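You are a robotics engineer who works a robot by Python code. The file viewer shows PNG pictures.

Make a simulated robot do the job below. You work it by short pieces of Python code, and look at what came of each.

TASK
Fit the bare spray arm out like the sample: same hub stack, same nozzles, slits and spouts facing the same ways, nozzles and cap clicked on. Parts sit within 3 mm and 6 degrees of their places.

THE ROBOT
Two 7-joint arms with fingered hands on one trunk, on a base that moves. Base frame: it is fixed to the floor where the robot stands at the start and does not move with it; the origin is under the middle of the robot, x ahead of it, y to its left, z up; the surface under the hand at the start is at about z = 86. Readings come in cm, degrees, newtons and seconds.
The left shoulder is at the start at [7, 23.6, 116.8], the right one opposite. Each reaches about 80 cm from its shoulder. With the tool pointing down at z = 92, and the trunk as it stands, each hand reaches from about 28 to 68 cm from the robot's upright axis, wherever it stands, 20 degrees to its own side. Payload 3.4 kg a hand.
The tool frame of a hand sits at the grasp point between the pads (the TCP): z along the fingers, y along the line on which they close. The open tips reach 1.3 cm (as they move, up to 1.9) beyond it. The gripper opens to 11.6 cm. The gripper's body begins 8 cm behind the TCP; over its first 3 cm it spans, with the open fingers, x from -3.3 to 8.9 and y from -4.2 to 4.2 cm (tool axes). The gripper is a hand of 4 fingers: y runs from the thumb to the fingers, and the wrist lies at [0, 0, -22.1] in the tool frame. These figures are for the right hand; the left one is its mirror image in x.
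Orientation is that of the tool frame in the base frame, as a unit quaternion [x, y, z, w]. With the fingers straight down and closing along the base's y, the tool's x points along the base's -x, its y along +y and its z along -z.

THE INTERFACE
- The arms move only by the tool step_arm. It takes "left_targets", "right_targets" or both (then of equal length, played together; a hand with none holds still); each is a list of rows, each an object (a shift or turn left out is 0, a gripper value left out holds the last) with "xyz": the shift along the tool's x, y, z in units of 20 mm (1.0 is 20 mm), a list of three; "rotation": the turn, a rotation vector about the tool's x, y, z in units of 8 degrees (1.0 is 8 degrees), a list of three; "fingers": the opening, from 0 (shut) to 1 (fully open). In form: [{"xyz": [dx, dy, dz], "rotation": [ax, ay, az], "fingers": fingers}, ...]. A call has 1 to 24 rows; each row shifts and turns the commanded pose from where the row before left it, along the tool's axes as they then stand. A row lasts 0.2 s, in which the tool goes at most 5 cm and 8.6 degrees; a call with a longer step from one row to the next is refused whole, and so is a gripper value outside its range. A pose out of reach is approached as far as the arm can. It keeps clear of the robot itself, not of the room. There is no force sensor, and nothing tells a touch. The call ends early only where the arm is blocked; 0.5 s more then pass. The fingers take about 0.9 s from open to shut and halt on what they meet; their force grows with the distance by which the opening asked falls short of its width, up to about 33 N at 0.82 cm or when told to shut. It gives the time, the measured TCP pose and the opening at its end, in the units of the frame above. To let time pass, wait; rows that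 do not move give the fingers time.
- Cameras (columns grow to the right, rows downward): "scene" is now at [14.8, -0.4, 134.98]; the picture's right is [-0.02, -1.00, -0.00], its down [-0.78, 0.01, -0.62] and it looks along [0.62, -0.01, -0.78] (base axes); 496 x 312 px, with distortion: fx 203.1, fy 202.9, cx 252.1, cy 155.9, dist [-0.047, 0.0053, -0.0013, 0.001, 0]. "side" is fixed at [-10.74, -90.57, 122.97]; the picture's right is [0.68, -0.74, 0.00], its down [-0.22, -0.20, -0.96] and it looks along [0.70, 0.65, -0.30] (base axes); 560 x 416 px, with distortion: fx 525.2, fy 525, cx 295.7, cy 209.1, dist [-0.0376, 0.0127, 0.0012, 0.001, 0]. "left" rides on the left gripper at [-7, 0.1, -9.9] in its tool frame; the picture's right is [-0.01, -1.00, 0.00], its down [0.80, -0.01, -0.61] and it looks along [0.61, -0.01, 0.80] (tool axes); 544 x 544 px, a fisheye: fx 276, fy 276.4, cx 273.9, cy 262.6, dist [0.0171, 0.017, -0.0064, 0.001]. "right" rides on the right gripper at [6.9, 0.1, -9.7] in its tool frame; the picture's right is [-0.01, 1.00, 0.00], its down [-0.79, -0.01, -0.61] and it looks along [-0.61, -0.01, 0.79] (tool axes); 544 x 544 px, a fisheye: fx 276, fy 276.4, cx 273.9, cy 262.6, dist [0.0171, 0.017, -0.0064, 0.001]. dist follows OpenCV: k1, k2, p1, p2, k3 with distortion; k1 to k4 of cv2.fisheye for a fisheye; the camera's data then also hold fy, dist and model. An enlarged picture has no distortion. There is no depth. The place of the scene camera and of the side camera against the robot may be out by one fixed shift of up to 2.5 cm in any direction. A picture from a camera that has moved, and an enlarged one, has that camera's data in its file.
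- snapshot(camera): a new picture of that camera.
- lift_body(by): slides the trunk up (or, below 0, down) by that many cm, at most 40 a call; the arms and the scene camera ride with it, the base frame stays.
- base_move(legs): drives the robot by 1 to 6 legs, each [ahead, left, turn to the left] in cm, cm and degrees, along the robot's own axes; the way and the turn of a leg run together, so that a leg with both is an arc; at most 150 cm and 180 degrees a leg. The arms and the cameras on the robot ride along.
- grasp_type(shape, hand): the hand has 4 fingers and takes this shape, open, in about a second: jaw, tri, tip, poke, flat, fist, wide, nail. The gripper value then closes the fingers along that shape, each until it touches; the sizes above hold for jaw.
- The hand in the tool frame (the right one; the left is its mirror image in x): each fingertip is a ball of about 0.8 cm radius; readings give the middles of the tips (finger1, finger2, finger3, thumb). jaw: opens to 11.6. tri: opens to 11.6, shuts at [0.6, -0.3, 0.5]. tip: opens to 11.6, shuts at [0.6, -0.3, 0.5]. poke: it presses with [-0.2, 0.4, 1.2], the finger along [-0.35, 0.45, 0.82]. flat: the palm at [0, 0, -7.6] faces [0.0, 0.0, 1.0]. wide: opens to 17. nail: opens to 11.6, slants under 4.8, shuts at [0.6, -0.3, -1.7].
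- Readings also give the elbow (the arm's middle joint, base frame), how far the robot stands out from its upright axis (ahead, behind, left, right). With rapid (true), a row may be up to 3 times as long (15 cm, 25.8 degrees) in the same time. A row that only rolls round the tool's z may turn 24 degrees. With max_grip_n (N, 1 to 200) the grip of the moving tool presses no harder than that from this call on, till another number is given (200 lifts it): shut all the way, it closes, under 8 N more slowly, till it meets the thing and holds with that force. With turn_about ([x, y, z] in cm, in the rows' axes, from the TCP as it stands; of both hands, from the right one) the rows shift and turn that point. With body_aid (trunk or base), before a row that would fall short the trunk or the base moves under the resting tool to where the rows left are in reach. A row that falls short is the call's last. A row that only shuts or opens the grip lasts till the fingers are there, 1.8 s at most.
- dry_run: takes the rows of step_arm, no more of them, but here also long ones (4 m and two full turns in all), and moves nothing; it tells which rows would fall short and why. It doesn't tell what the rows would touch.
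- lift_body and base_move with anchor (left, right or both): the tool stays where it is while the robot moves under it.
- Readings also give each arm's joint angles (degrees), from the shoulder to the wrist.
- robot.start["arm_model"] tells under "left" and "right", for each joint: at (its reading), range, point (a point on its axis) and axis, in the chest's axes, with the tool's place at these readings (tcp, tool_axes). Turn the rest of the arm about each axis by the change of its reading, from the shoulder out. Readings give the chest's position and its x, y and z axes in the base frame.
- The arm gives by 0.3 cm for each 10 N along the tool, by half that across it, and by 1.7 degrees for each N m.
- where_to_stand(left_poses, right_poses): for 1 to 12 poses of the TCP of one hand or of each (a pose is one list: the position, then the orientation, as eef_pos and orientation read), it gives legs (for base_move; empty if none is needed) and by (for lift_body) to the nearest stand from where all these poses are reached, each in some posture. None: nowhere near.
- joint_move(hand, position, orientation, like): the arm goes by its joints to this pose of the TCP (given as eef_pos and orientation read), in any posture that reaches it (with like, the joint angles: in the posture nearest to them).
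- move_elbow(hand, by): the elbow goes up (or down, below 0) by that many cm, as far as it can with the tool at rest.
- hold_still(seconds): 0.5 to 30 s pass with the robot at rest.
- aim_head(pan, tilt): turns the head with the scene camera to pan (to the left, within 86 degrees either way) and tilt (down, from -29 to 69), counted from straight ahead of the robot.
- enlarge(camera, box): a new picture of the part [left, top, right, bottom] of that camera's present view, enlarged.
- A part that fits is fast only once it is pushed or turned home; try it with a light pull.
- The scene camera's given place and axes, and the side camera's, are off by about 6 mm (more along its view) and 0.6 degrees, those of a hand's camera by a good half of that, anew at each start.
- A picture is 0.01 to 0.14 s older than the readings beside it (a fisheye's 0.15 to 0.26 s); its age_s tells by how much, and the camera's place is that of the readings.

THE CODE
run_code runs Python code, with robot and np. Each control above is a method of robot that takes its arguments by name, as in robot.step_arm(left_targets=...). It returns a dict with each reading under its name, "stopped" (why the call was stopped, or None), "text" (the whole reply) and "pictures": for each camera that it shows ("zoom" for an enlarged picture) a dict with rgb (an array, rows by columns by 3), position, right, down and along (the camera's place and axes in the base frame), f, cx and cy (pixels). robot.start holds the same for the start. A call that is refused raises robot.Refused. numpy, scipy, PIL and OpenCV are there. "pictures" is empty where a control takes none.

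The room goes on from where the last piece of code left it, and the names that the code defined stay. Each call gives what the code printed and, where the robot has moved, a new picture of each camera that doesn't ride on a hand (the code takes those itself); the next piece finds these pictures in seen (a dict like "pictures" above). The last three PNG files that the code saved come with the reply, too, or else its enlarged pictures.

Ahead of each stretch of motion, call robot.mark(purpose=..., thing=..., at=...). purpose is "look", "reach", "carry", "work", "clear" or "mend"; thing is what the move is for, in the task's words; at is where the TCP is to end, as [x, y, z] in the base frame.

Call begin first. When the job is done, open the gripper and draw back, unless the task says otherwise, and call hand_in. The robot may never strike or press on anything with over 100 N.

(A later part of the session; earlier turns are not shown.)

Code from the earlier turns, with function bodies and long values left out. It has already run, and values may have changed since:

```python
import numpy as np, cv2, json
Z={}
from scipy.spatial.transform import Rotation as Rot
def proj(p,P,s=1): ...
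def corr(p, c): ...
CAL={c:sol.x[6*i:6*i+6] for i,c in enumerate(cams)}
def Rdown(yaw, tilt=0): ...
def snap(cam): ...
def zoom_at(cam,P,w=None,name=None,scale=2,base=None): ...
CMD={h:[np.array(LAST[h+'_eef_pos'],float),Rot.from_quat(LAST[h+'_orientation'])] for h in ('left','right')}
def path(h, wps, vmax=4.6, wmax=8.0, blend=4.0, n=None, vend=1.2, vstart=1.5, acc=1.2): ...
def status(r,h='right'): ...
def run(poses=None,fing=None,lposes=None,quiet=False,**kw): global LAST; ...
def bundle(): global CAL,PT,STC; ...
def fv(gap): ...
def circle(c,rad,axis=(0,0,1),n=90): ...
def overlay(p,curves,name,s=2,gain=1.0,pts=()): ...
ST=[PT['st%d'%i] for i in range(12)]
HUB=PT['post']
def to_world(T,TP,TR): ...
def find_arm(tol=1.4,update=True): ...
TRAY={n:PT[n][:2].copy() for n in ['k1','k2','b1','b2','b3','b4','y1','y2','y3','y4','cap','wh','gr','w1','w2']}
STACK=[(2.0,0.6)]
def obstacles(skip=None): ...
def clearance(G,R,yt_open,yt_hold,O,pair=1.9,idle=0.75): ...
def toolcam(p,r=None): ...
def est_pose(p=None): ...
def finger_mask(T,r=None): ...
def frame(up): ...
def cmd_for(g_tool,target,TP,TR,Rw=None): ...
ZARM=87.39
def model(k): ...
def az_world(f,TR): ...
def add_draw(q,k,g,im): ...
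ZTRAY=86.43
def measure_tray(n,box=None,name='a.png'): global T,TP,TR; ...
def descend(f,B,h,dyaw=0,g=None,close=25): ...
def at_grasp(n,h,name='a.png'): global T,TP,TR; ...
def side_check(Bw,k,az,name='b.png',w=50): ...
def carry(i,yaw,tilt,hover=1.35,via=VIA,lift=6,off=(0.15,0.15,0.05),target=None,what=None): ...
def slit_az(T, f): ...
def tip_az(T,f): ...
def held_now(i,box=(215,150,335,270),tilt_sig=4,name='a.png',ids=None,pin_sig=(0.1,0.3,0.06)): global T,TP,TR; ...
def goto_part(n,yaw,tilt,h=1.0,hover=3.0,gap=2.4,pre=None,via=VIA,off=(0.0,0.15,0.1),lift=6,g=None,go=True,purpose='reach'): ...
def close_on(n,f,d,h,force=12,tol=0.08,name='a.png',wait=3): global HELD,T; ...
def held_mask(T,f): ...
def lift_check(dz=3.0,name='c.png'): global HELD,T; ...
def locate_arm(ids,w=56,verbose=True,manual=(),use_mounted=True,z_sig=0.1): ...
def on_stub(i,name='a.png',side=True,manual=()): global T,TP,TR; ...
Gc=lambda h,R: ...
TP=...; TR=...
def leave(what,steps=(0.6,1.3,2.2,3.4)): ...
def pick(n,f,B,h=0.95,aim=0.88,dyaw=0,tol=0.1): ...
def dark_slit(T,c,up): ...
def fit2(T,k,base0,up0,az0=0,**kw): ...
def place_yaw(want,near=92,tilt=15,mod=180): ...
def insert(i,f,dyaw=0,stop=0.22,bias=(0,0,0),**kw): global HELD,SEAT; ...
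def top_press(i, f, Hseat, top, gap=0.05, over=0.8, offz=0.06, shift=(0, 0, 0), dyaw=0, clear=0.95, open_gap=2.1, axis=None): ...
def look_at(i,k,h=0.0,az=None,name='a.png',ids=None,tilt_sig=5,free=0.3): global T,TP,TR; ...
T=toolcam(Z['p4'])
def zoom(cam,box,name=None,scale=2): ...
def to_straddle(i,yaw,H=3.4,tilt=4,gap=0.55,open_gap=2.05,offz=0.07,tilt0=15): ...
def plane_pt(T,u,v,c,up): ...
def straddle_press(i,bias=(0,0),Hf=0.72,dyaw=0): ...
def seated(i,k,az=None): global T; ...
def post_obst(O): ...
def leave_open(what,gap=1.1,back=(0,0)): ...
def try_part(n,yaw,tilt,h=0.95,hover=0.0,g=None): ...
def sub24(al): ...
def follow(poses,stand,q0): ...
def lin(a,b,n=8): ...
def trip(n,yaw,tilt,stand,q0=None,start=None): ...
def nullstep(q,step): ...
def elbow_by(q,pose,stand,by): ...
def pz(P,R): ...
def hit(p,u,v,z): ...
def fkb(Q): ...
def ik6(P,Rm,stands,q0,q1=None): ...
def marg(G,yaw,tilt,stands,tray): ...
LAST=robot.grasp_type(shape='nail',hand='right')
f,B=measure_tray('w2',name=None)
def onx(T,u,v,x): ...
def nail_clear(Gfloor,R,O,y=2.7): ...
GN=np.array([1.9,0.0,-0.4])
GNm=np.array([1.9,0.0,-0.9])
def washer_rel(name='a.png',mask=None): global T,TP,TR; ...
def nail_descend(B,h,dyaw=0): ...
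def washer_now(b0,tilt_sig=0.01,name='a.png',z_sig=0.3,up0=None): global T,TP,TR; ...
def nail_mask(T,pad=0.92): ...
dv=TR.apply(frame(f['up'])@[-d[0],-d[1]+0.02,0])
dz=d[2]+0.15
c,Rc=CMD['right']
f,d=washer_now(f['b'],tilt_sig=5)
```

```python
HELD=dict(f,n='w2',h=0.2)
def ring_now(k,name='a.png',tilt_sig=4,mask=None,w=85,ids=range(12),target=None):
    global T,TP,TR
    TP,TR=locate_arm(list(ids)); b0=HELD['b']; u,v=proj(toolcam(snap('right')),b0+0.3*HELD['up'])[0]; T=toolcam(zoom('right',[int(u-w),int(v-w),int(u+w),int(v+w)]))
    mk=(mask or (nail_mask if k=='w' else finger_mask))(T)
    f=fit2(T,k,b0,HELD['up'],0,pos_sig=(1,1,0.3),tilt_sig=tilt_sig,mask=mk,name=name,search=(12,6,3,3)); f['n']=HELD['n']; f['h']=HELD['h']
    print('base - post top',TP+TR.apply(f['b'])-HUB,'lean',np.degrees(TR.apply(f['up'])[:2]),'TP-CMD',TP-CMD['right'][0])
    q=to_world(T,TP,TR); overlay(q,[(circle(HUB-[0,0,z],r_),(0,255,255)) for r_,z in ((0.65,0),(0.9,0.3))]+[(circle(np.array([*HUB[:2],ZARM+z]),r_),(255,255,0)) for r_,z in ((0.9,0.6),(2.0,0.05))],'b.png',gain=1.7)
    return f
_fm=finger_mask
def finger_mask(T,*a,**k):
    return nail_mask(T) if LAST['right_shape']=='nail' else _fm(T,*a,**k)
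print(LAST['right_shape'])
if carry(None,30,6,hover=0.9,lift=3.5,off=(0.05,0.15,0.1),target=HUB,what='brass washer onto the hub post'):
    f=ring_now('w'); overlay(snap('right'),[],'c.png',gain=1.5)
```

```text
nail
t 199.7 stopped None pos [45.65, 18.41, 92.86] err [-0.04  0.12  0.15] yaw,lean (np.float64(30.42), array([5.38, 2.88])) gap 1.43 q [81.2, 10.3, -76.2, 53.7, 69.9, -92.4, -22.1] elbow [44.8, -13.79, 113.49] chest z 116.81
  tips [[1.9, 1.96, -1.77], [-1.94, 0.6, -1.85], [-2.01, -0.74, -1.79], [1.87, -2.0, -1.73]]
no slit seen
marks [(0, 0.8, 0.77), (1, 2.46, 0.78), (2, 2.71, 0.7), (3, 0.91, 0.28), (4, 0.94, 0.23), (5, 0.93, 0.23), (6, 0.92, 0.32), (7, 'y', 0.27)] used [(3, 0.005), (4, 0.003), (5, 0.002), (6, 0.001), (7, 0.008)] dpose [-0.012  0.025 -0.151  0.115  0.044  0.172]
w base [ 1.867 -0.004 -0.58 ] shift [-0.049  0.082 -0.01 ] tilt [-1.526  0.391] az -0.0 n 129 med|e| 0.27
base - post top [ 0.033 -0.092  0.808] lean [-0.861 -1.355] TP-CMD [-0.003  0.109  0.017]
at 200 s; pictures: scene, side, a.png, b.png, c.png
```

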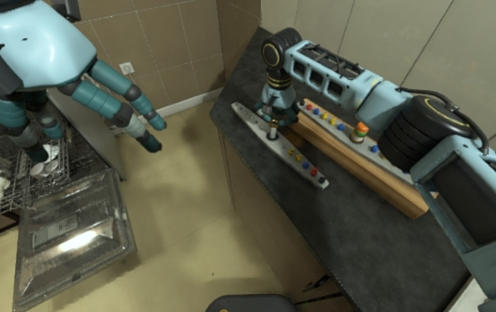

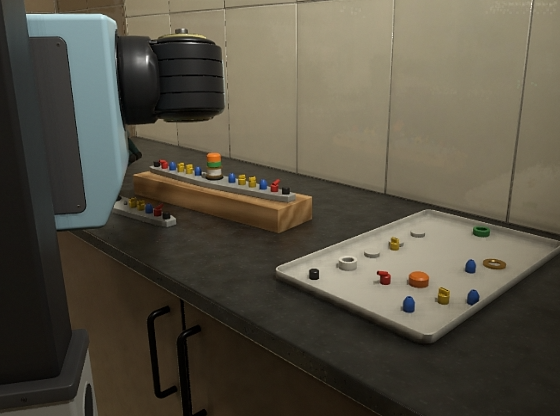

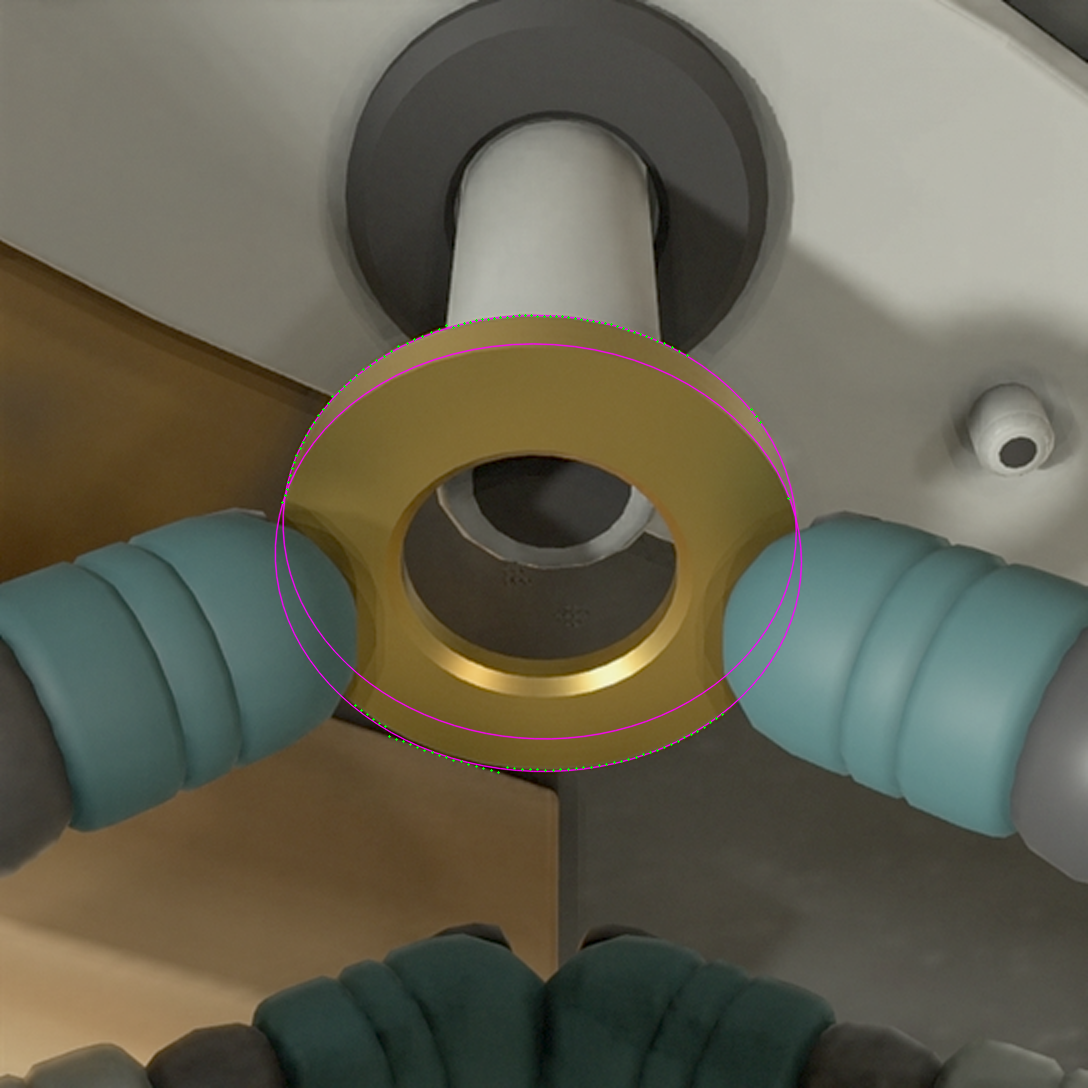

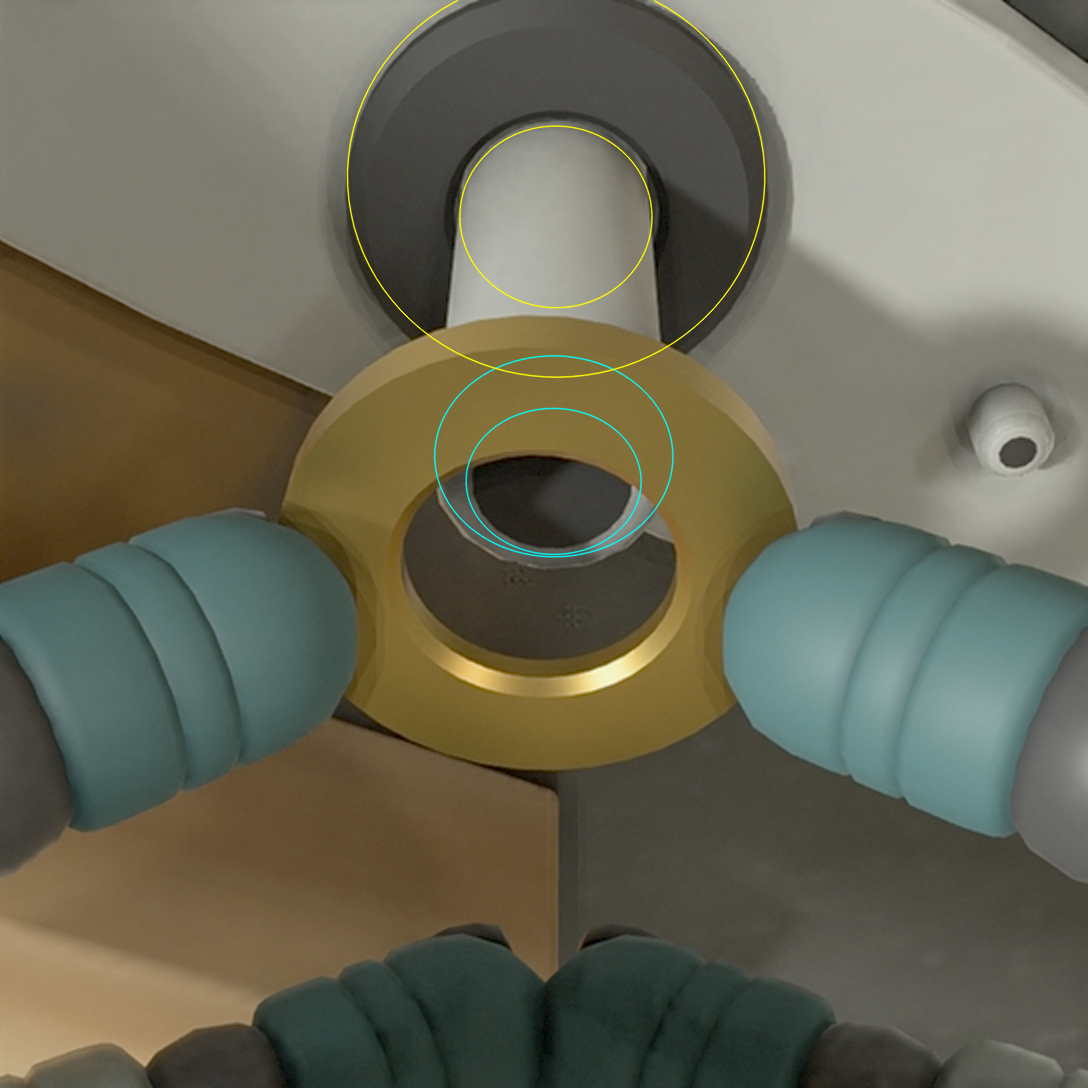

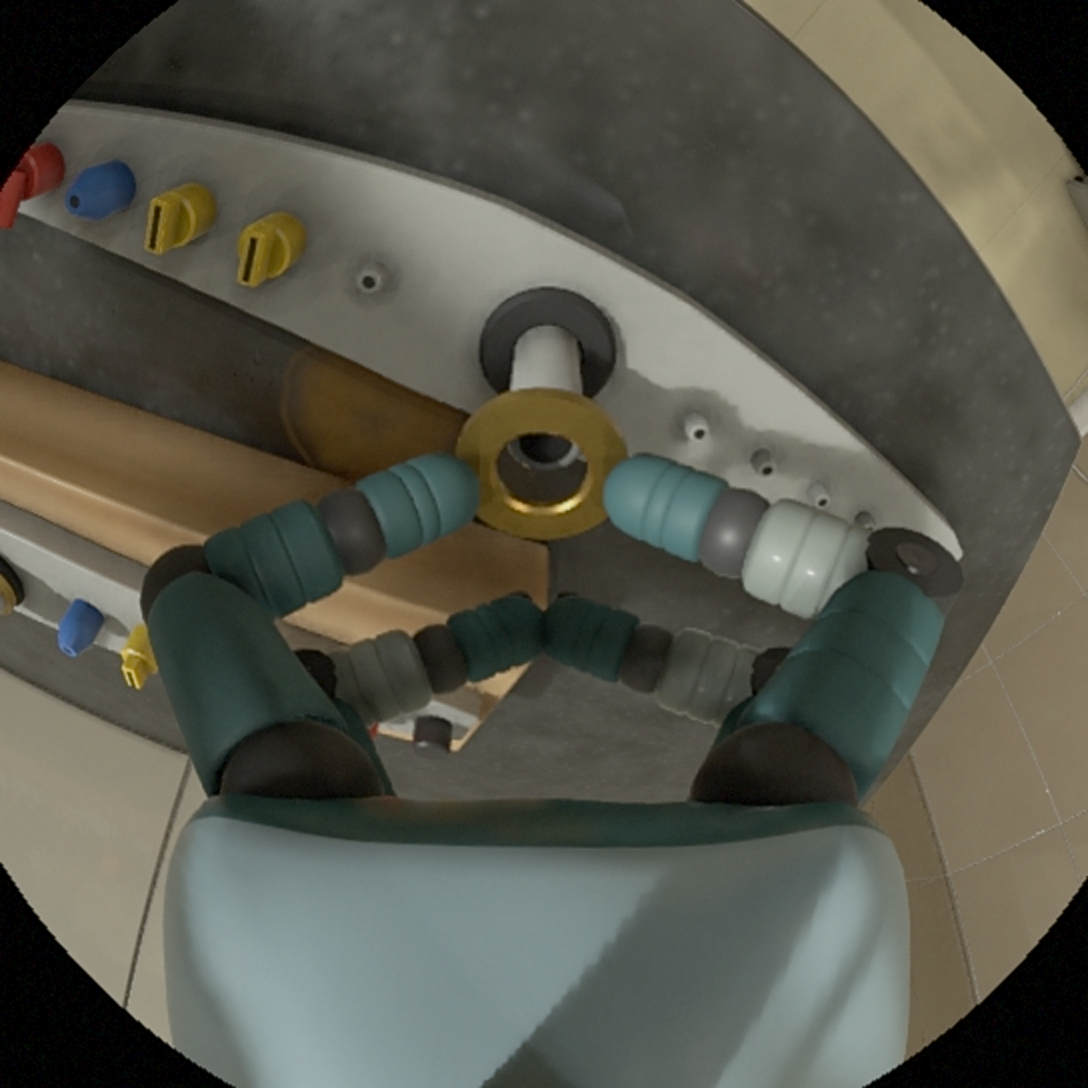

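```python
def ring_to(f,zs,bias=(0,0,0),first=0.7):
    # zs: heights of the ring's base against the post top
    global HELD
    HELD=f; c,Rc=CMD['right']; e=TP+TR.apply(f['b'])-HUB; dxy=np.r_[-e[:2],0]+np.array(bias)
    run([(c+dxy*(first if k==0 else 1)+[0,0,z-e[2]],Rc) for k,z in enumerate(zs)])
robot.mark(purpose='work',thing='brass washer, slid down the hub post',at=[float(x) for x in CMD['right'][0]-[0,0,5.1]])
ring_to(f,(0.55,0.3,0.1,-0.1,-0.35,-0.7))
f=ring_now('w')
```

```text
t 201.4 stopped None pos [45.65, 18.42, 91.46] err [-0.01  0.04  0.26] yaw,lean (np.float64(30.42), array([5.27, 2.85])) gap 1.41 q [79.8, 9.8, -76.6, 52.9, 69.2, -90.9, -22.3] elbow [45.04, -13.45, 112.51] chest z 116.81
  tips [[1.89, 2.05, -1.73], [-1.94, 0.6, -1.85], [-2.01, -0.74, -1.79], [1.96, -1.93, -1.71]]
no slit seen
no slit seen
marks [(0, 1.63, 0.92), (1, 510.16, 0.82), (2, 1.7, 0.95), (3, 1.22, 0.69), (4, 0.84, 0.24), (5, 0.94, 0.24), (6, 0.92, 0.26), (7, 'y', 0.23), (8, 'y', 0.23)] used [(4, 0.002), (5, 0.003), (6, 0.003), (7, 0.005), (8, 0.012)] dpose [ 0.05  -0.072  0.022  0.101  0.046  0.236]
w base [ 1.884  0.051 -0.58 ] shift [ 0.017 -0.055 -0.002] tilt [ 0.42 -0.41] az 0.0 n 137 med|e| 0.12
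base - post top [-0.01  -0.049 -0.54 ] lean [-0.765 -0.79 ] TP-CMD [0.03 0.02 0.18]
at 201 s; pictures: scene, side, a.png, b.png
```

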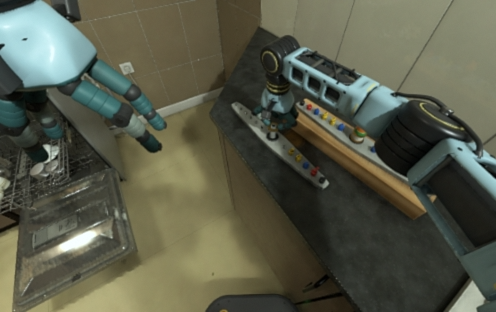

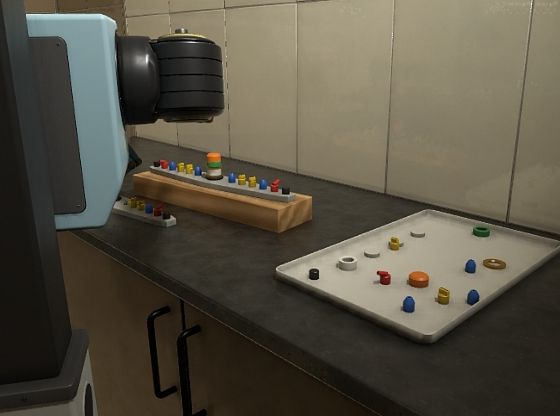

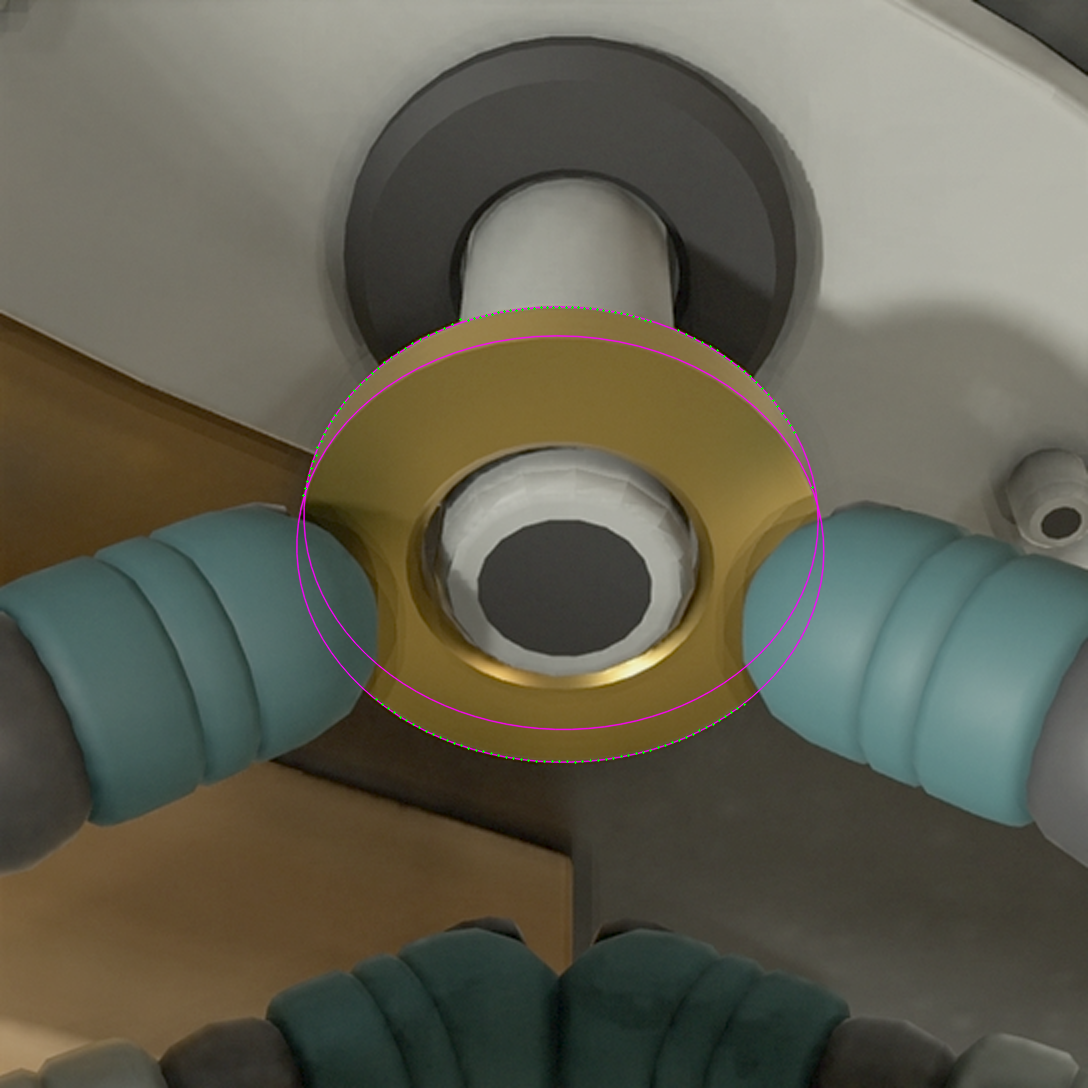

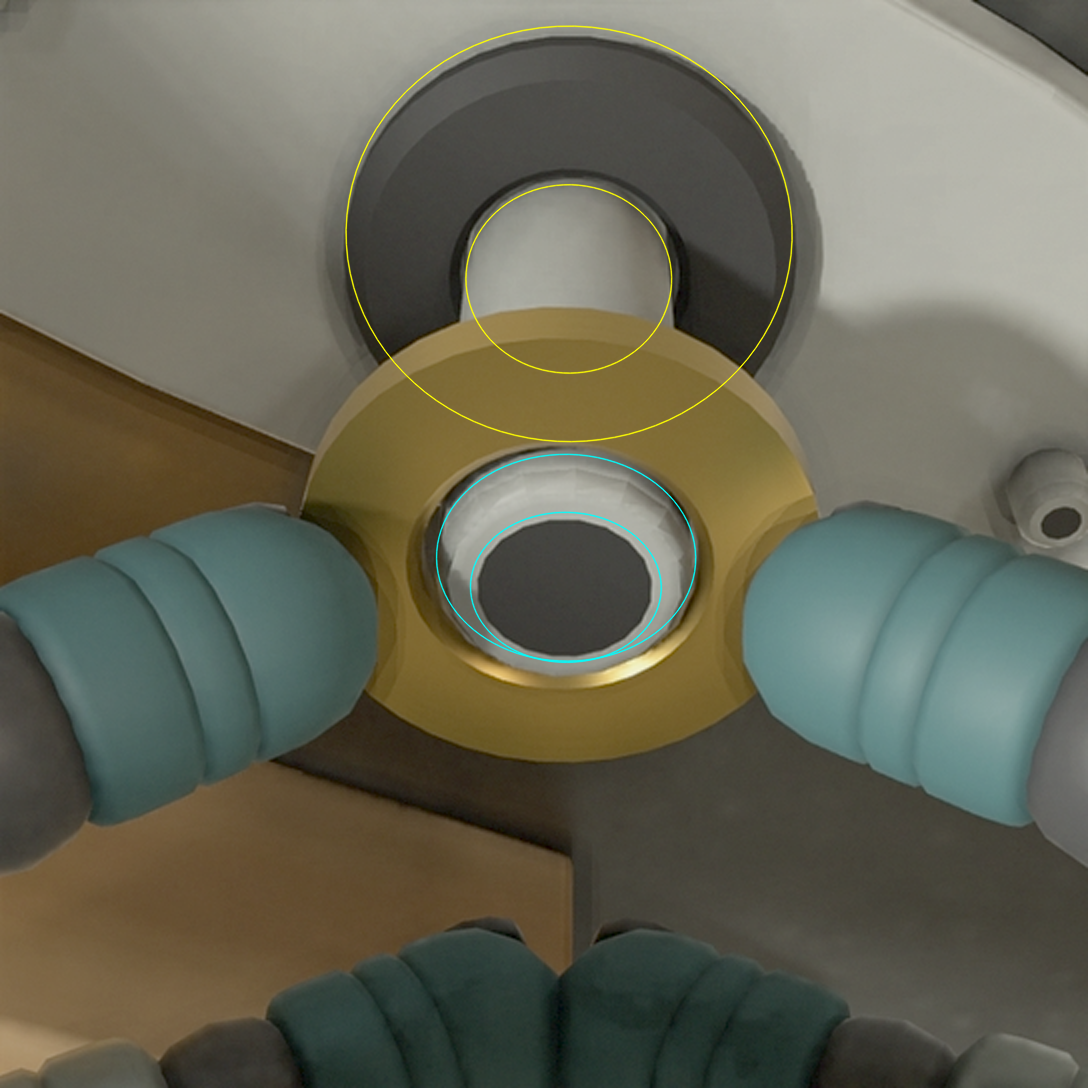

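```python
ring_to(f,(-0.8,-1.2,-1.7,-2.2,-2.5))
f=ring_now('w',name='c.png')
e=TP+TR.apply(f['b'])-HUB
if e[2]<-2.2 and np.abs(np.degrees(TR.apply(f['up'])[:2])).max()<6:
    ring_to(f,(-2.9,-3.4,-3.8,-4.1,-4.28)); f=ring_now('w')
```

```text
t 202.8 stopped None pos [45.57, 18.49, 89.43] err [-0.1   0.06  0.19] yaw,lean (np.float64(30.42), array([5.27, 2.85])) gap 1.41 q [78.2, 9.3, -77.0, 51.8, 68.3, -89.0, -22.6] elbow [44.96, -13.34, 111.65] chest z 116.81
  tips [[1.89, 2.05, -1.73], [-1.94, 0.6, -1.85], [-2.01, -0.74, -1.79], [1.96, -1.93, -1.71]]
no slit seen
no slit seen
marks [(0, 0.79, 0.41), (1, 0.46, 0.69), (2, 1.27, 0.96), (3, 0.63, 0.51), (6, 0.94, 0.23), (7, 'y', 0.23), (8, 'y', 0.35)] used [(6, 0.0), (7, 0.001), (8, 0.003)] dpose [0.044 0.022 0.095 0.029 0.02  0.075]
w base [ 1.883  0.049 -0.572] shift [-0.002  0.002 -0.008] tilt [0.156 0.113] az 0.0 n 110 med|e| 0.16
base - post top [-0.032  0.026 -2.343] lean [-0.891 -0.739] TP-CMD [-0.007  0.049  0.344]
t 204.2 stopped None pos [45.65, 18.41, 87.57] err [-0.05  0.    0.27] yaw,lean (np.float64(30.42), array([5.27, 2.85])) gap 1.44 q [76.4, 8.9, -77.3, 50.5, 67.4, -87.0, -23.1] elbow [44.55, -13.56, 111.0] chest z 116.82
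  tips [[1.89, 2.05, -1.73], [-1.94, 0.6, -1.85], [-2.01, -0.74, -1.79], [1.96, -1.93, -1.71]]
no slit seen
no slit seen
marks [(0, 0.73, 0.43), (1, 0.92, 0.31), (2, 430.9, 0.94), (3, 0.86, 0.54), (6, 0.96, 0.22), (7, 'y', 0.26), (8, 'y', 0.19)] used [(1, 0.008), (3, 0.412), (6, 0.003), (7, 0.004), (8, 0.009)] dpose [ 0.08   0.032 -0.048  0.186  0.063  0.215]
w base [ 1.863  0.051 -0.564] shift [-0.021 -0.002 -0.006] tilt [0.628 0.699] az -0.0 n 108 med|e| 0.35
base - post top [ 0.064  0.015 -4.342] lean [-1.796 -0.419] TP-CMD [0.042 0.048 0.286]
at 204 s; pictures: scene, side, c.png, a.png, b.png
```

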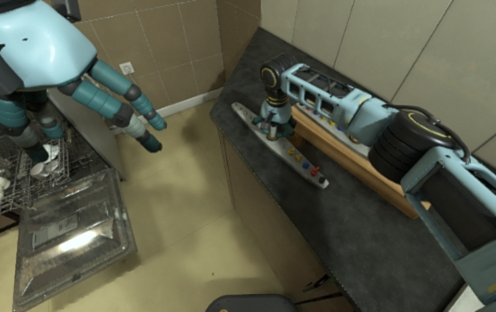

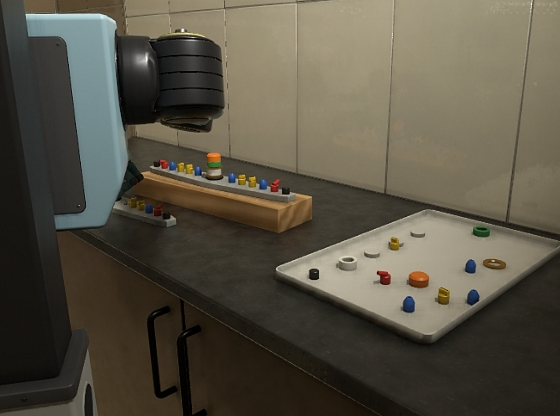

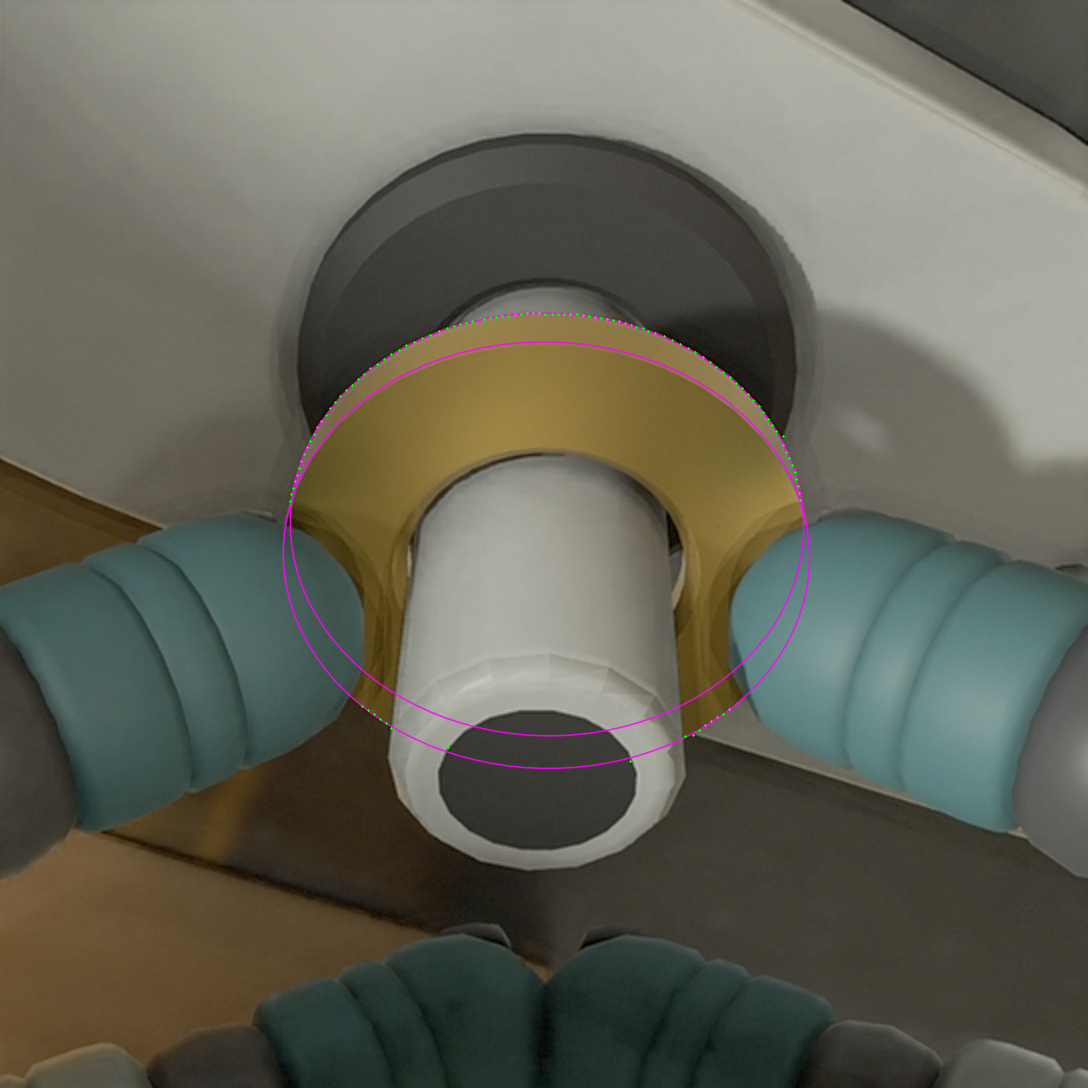

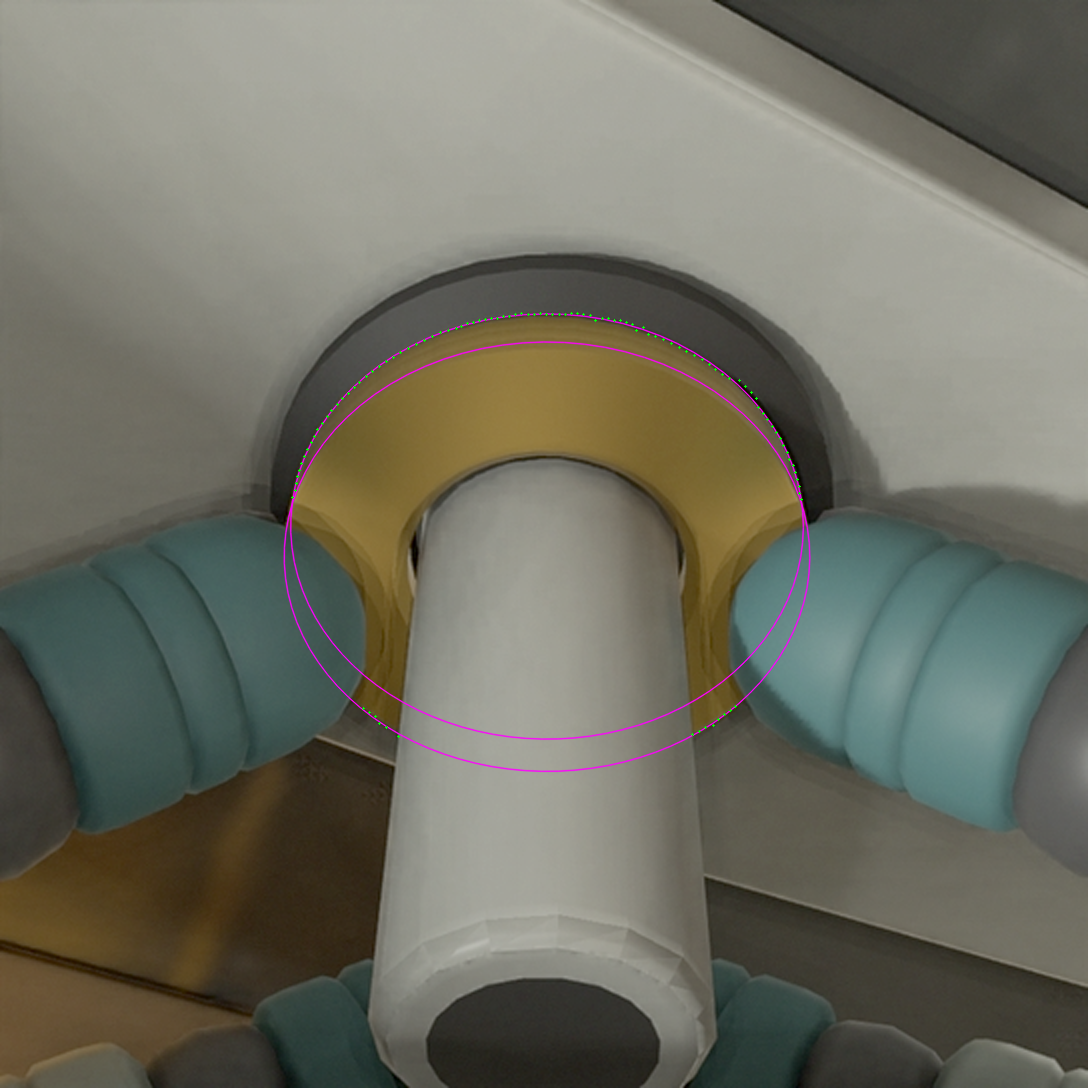

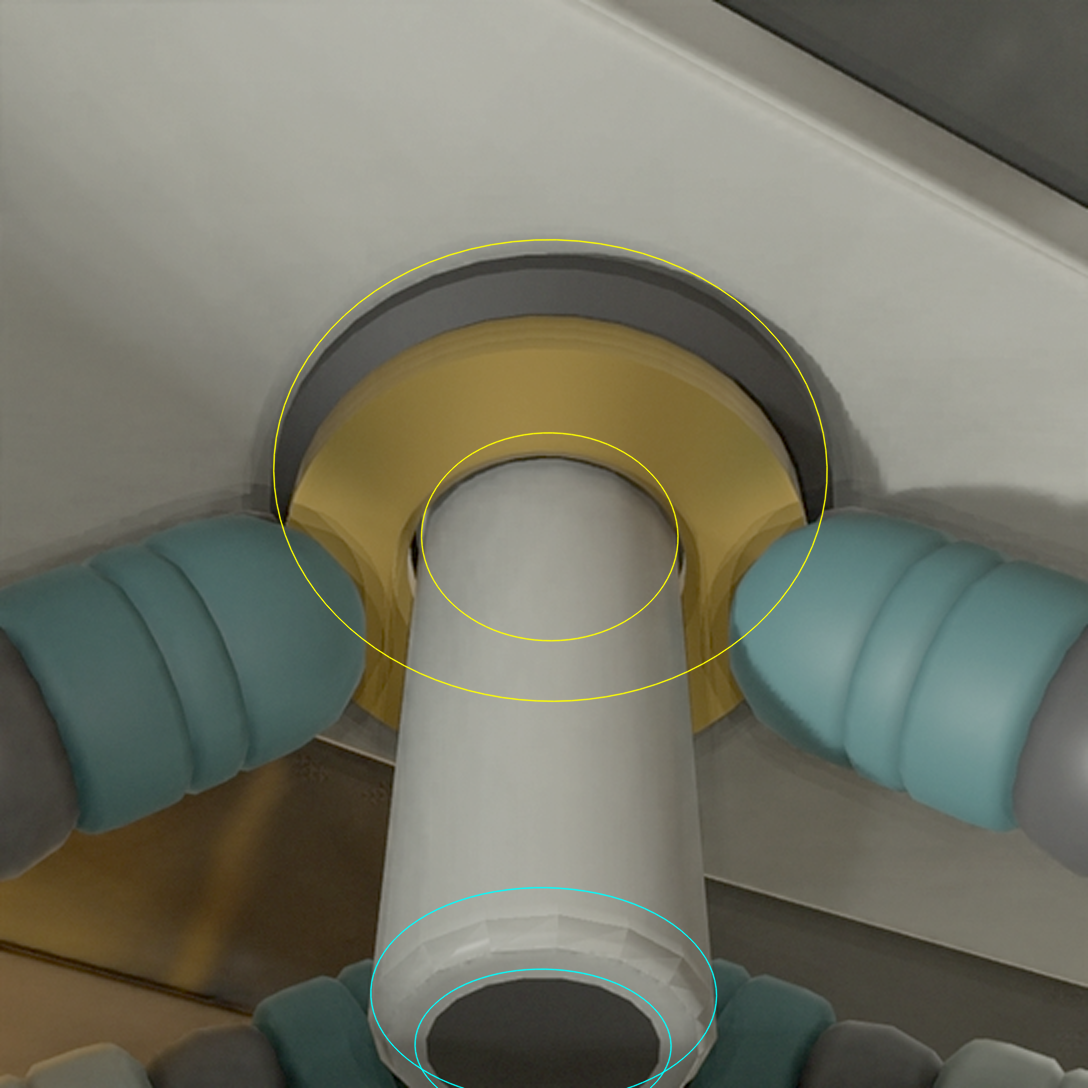

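```python
STACK.append((1.8,0.4)); del TRAY['w2']
for n,yaws in (('wh',range(-60,121,15)),('gr',range(-60,91,15)),('cap',range(-60,121,15))):
    O=obstacles(n); print(n,[(y,)+clearance([*TRAY[n],ZTRAY+0.75],Rdown(y,6),2.7,2.15,O,idle=0.55) for y in yaws])
O=[o for o in obstacles('w1') if o[5]!='b3']; print('w1',[(y,)+nail_clear([*TRAY['w1'],86.45],Rdown(y,6),O) for y in range(-30,106,15)])
stands=[(5.0+0.025*(y+27),y,h,z) for y in np.arange(-27,3,2) for h in (15,20,25,30,35,40,45,50) for z in (114,117,120,123,126)]
res={}
for n,yaw,tl in (('y2',25,15),('y1',15,15),('b1',45,15),('b2',85,15),('r1',-23,10),('k1',30,10),('cap',30,6),('wh',30,6),('w1',45,6),('gr',0,6),('b3',45,20)): res[n]=marg([*TRAY[n],ZTRAY+0.8],yaw,tl,stands,True)[0]
for i,yaw,tl in ((5,92,15),(4,130,15),(4,182,4),(3,115,15),(3,182,4),(3,2,4),(2,50,15),(1,2,10),(0,92,10),(6,92,20)): res['s%d_%d'%(i,yaw)]=marg(ST[i]+[0,0,0.5],yaw,tl,stands,False)[0]
res['hub']=marg(HUB+[0,0,-3],30,6,stands,False)[0]
for keys in (['b3','s6_92','wh','w1','gr','hub'],['b3','s6_92','wh','w1','gr','hub','cap'],['cap','hub','b1','s5_92','y2','s4_130','s4_182','y1','s3_115','s3_182'],['b2','s5_92'],['b2','s2_50'],['b1','s2_50','r1','s1_2','k1','s0_92'],['y2','y1','b1','r1','k1','s5_92','s4_130','s4_182','s3_115','s3_182','s2_50','s1_2','s0_92']):
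    m=np.min([res[k] for k in keys],0); print(keys)
    for j in np.argsort(-m)[:3]: print('  ',np.round(stands[j],1),round(m[j],1),{k:int(res[k][j]) for k in keys})
```

```text
wh [(-60, 1.3, 'r1'), (-45, 0.64, 'ped'), (-30, 0.45, 'ped'), (-15, 0.89, 'ped'), (0, 1.26, 'ped'), (15, 0.98, 'rim'), (30, 0.55, 'rim'), (45, 0.37, 'rim'), (60, 0.49, 'rim'), (75, 0.92, 'rim'), (90, 1.24, 'rim'), (105, 0.7, 'rim'), (120, 0.4, 'rim')]
gr [(-60, -0.92, 'rim'), (-45, -0.9, 'rim'), (-30, -0.94, 'rim'), (-15, -0.93, 'rim'), (0, -0.52, 'rim'), (15, -0.95, 'rim'), (30, -0.84, 'rim'), (45, -0.91, 'rim'), (60, -0.92, 'rim'), (75, -0.93, 'rim'), (90, -0.93, 'rim')]
cap [(-60, 0.55, 'y1'), (-45, 1.47, 'y1'), (-30, 0.93, 'y1'), (-15, 1.05, 'y1'), (0, 1.48, 'r1'), (15, 0.72, 'r1'), (30, 0.25, 'r1'), (45, 0.28, 'r1'), (60, 0.78, 'r1'), (75, -0.19, 'r1'), (90, -0.95, 'r1'), (105, -0.85, 'r1'), (120, -0.52, 'r1')]
w1 [(-30, -0.14, 'rim'), (-15, 0.3, 'rim'), (0, 0.51, 'rim'), (15, 0.59, 'rim'), (30, 0.81, 'rim'), (45, 1.32, 'rim'), (60, 2.13, 'rim'), (75, 3.15, 'rim'), (90, 3.77, 'rim'), (105, 2.68, 'rim')]
['b3', 's6_92', 'wh', 'w1', 'gr', 'hub']
   [  5.1 -23.   45.  117. ] 7.1 {'b3': 12, 's6_92': 32, 'wh': 7, 'w1': 30, 'gr': 8, 'hub': 12}
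   [  5.1 -23.   45.  114. ] 6.8 {'b3': 11, 's6_92': 26, 'wh': 6, 'w1': 30, 'gr': 11, 'hub': 6}
   [  5. -25.  45. 120.] 6.7 {'b3': 14, 's6_92': 37, 'wh': 6, 'w1': 32, 'gr': 9, 'hub': 7}
['b3', 's6_92', 'wh', 'w1', 'gr', 'hub', 'cap']
   [  5. -25.  45. 120.] 4.7 {'b3': 14, 's6_92': 37, 'wh': 6, 'w1': 32, 'gr': 9, 'hub': 7, 'cap': 4}
   [  5. -25.  45. 117.] 3.0 {'b3': 12, 's6_92': 31, 'wh': 5, 'w1': 31, 'gr': 13, 'hub': 4, 'cap': 3}
   [  5.1 -23.   45.  117. ] 1.8 {'b3': 12, 's6_92': 32, 'wh': 7, 'w1': 30, 'gr': 8, 'hub': 12, 'cap': 1}
['cap', 'hub', 'b1', 's5_92', 'y2', 's4_130', 's4_182', 'y1', 's3_115', 's3_182']
   [  5.7   1.   25.  123. ] 17.0 {'cap': 36, 'hub': 21, 'b1': 22, 's5_92': 36, 'y2': 40, 's4_130': 31, 's4_182': 21, 'y1': 30, 's3_115': 25, 's3_182': 17}
   [  5.6  -1.   30.  126. ] 16.9 {'cap': 28, 'hub': 27, 'b1': 16, 's5_92': 41, 'y2': 33, 's4_130': 33, 's4_182': 26, 'y1': 21, 's3_115': 28, 's3_182': 19}
   [  5.7   1.   30.  123. ] 16.6 {'cap': 30, 'hub': 22, 'b1': 16, 's5_92': 36, 'y2': 38, 's4_130': 34, 's4_182': 21, 'y1': 25, 's3_115': 34, 's3_182': 21}
['b2', 's5_92']
   [  5.5  -7.   30.  120. ] 26.3 {'b2': 26, 's5_92': 30}
   [  5.5  -7.   35.  117. ] 25.8 {'b2': 26, 's5_92': 25}
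   [  5.5  -7.   30.  117. ] 25.6 {'b2': 27, 's5_92': 25}
['b2', 's2_50']
   [  5.5  -7.   40.  117. ] 20.6 {'b2': 22, 's2_50': 20}
   [  5.5  -7.   40.  120. ] 20.3 {'b2': 20, 's2_50': 22}
   [  5.5  -7.   45.  117. ] 17.4 {'b2': 17, 's2_50': 19}
['b1', 's2_50', 'r1', 's1_2', 'k1', 's0_92']
   [  5.7   1.   30.  123. ] 3.7 {'b1': 16, 's2_50': 24, 'r1': 17, 's1_2': 8, 'k1': 3, 's0_92': 3}
   [  5.7   1.   30.  120. ] 1.6 {'b1': 14, 's2_50': 24, 'r1': 15, 's1_2': 9, 'k1': 1, 's0_92': 4}
   [  5.7   1.   30.  126. ] 0.2 {'b1': 19, 's2_50': 23, 'r1': 19, 's1_2': 6, 'k1': 6, 's0_92': 0}
['y2', 'y1', 'b1', 'r1', 'k1', 's5_92', 's4_130', 's4_182', 's3_115', 's3_182', 's2_50', 's1_2', 's0_92']
   [  5.7   1.   30.  123. ] 3.7 {'y2': 38, 'y1': 25, 'b1': 16, 'r1': 17, 'k1': 3, 's5_92': 36, 's4_130': 34, 's4_182': 21, 's3_115': 34, 's3_182': 21, 's2_50': 24, 's1_2': 8, 's0_92': 3}
   [  5.7   1.   30.  120. ] 1.6 {'y2': 36, 'y1': 23, 'b1': 14, 'r1': 15, 'k1': 1, 's5_92': 31, 's4_130': 29, 's4_182': 16, 's3_115': 30, 's3_182': 15, 's2_50': 24, 's1_2': 9, 's0_92': 4}
   [  5.7   1.   30.  126. ] 0.2 {'y2': 32, 'y1': 15, 'b1': 19, 'r1': 19, 'k1': 6, 's5_92': 42, 's4_130': 38, 's4_182': 26, 's3_115': 32, 's3_182': 24, 's2_50': 23, 's1_2': 6, 's0_92': 0}
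at 204 s; pictures: none, as the robot has not moved
```

```python
O=obstacles('gr')
for tl in (12,15,18,21): print('gr',tl,[(y,)+clearance([*TRAY['gr'],ZTRAY+0.8],Rdown(y,tl),2.65,2.15,O,idle=0.55) for y in (-12,-6,-3,0,6)])
stands=[(5.0+0.025*(y+27),y,h,z) for y in np.arange(-27,-9,1) for h in (28,32,36,40,44,48) for z in (117,120,123)]
res={}
for n,yaw,tl in (('cap',0,6),('wh',0,6),('w1',60,6),('gr',-3,20),('b3',45,20)): res[n]=marg([*TRAY[n],ZTRAY+0.8],yaw,tl,stands,True)[0]
res['s6']=marg(ST[6]+[0,0,0.5],92,20,stands,False)[0]
res['hub']=marg(HUB+[0,0,-2.5],30,6,stands,False)[0]; res['hub20']=marg(HUB+[0,0,-1],40,20,stands,False)[0]
for keys in (list(res),[k for k in res if k!='cap']):
    m=np.min([res[k] for k in keys],0); print(keys)
    for j in np.argsort(-m)[:6]: print('  ',np.round(stands[j],1),round(m[j],1),{k:int(res[k][j]) for k in res})
```

```text
gr 12 [(-12, -0.78, 'rim'), (-6, -0.5, 'rim'), (-3, -0.39, 'rim'), (0, -0.53, 'rim'), (6, -0.78, 'rim')]
gr 15 [(-12, -0.59, 'rim'), (-6, -0.47, 'rim'), (-3, -0.38, 'rim'), (0, -0.49, 'rim'), (6, -0.59, 'rim')]
gr 18 [(-12, -0.4, 'rim'), (-6, -0.35, 'rim'), (-3, -0.29, 'rim'), (0, -0.36, 'rim'), (6, -0.4, 'rim')]
gr 21 [(-12, -0.34, 'rim'), (-6, -0.19, 'rim'), (-3, -0.16, 'rim'), (0, -0.2, 'rim'), (6, -0.34, 'rim')]
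['cap', 'wh', 'w1', 'gr', 'b3', 's6', 'hub', 'hub20']
   [  5.2 -17.   36.  123. ] 15.6 {'cap': 16, 'wh': 15, 'w1': 27, 'gr': 17, 'b3': 29, 's6': 42, 'hub': 19, 'hub20': 25}
   [  5.3 -16.   36.  123. ] 15.3 {'cap': 16, 'wh': 16, 'w1': 24, 'gr': 15, 'b3': 29, 's6': 42, 'hub': 21, 'hub20': 25}
   [  5.2 -18.   36.  123. ] 14.8 {'cap': 17, 'wh': 14, 'w1': 28, 'gr': 19, 'b3': 28, 's6': 42, 'hub': 16, 'hub20': 25}
   [  5.3 -16.   36.  120. ] 14.7 {'cap': 14, 'wh': 14, 'w1': 27, 'gr': 19, 'b3': 27, 's6': 37, 'hub': 15, 'hub20': 20}
   [  5.3 -15.   36.  120. ] 14.4 {'cap': 14, 'wh': 15, 'w1': 25, 'gr': 17, 'b3': 27, 's6': 37, 'hub': 15, 'hub20': 19}
   [  5.3 -14.   36.  120. ] 14.3 {'cap': 14, 'wh': 15, 'w1': 22, 'gr': 14, 'b3': 28, 's6': 37, 'hub': 15, 'hub20': 19}
['wh', 'w1', 'gr', 'b3', 's6', 'hub', 'hub20']
   [  5.3 -15.   36.  120. ] 15.8 {'cap': 14, 'wh': 15, 'w1': 25, 'gr': 17, 'b3': 27, 's6': 37, 'hub': 15, 'hub20': 19}
   [  5.2 -17.   36.  123. ] 15.6 {'cap': 16, 'wh': 15, 'w1': 27, 'gr': 17, 'b3': 29, 's6': 42, 'hub': 19, 'hub20': 25}
   [  5.3 -16.   36.  123. ] 15.3 {'cap': 16, 'wh': 16, 'w1': 24, 'gr': 15, 'b3': 29, 's6': 42, 'hub': 21, 'hub20': 25}
   [  5.3 -16.   36.  120. ] 14.9 {'cap': 14, 'wh': 14, 'w1': 27, 'gr': 19, 'b3': 27, 's6': 37, 'hub': 15, 'hub20': 20}
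   [  5.2 -18.   36.  123. ] 14.8 {'cap': 17, 'wh': 14, 'w1': 28, 'gr': 19, 'b3': 28, 's6': 42, 'hub': 16, 'hub20': 25}
   [  5.3 -14.   36.  120. ] 14.7 {'cap': 14, 'wh': 15, 'w1': 22, 'gr': 14, 'b3': 28, 's6': 37, 'hub': 15, 'hub20': 19}
at 204 s; pictures: none, as the robot has not moved
```

```python
c,Rc=CMD['right']
robot.mark(purpose='clear',thing='brass washer',at=[float(x) for x in c+[0,0,8.5]])
run([(c+[0,0,z],Rc) for z in (0.05,0.3,0.8,1.9,3.6,5.6,7.4,8.5)],[fv(4.3)]+[None]*7,max_grip_n=200)
q=corr(zoom_at('scene',HUB-[0,0,3],40),CAL['scene']+STC[('scene',1)]); overlay(q,[],'a.png',gain=1.6)
find_arm()
print(STC, CAL)
```

```text
t 207.2 stopped None pos [45.54, 18.61, 95.93] err [-0.16  0.2   0.13] yaw,lean (np.float64(29.95), array([5.39, 2.86])) gap 4.26 q [83.9, 9.8, -74.8, 53.4, 70.9, -95.5, -21.9] elbow [45.29, -13.31, 114.47] chest z 116.9
  tips [[1.94, 2.67, -1.49], [-1.86, 2.69, -1.47], [-1.87, -2.62, -1.52], [1.9, -2.72, -1.5]]
arm [44.056 17.509  2.385] from stubs [0, 1, 2, 3, 4, 5, 6] median res 0.015
{('left', 0): array([ 0.008, -0.009,  0.003,  0.029,  0.016,  0.048]), ('right', 0): array([ 0.005, -0.006, -0.021,  0.044,  0.025,  0.048]), ('right', 1): array([-0.053,  0.005,  0.01 , -0.015, -0.082, -0.041]), ('right', 2): array([ 0.025, -0.017,  0.052,  0.041,  0.032, -0.016]), ('scene', 0): array([ 0.033,  0.002, -0.019, -0.011,  0.037,  0.001]), ('scene', 1): array([-0.032, -0.002,  0.02 ,  0.006, -0.028,  0.019])} {'scene': array([ 0.505,  0.545,  0.732, -0.082,  0.127,  0.376]), 'side': array([ 0.026,  2.109,  0.687, -0.231, -0.365,  0.043]), 'left': array([ 0.121, -0.135,  0.312,  0.169,  0.088,  0.358]), 'right': array([ 0.086, -0.195, -1.046,  0.233, -0.04 ,  0.065])}
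at 207 s; pictures: scene, side, a.png
```

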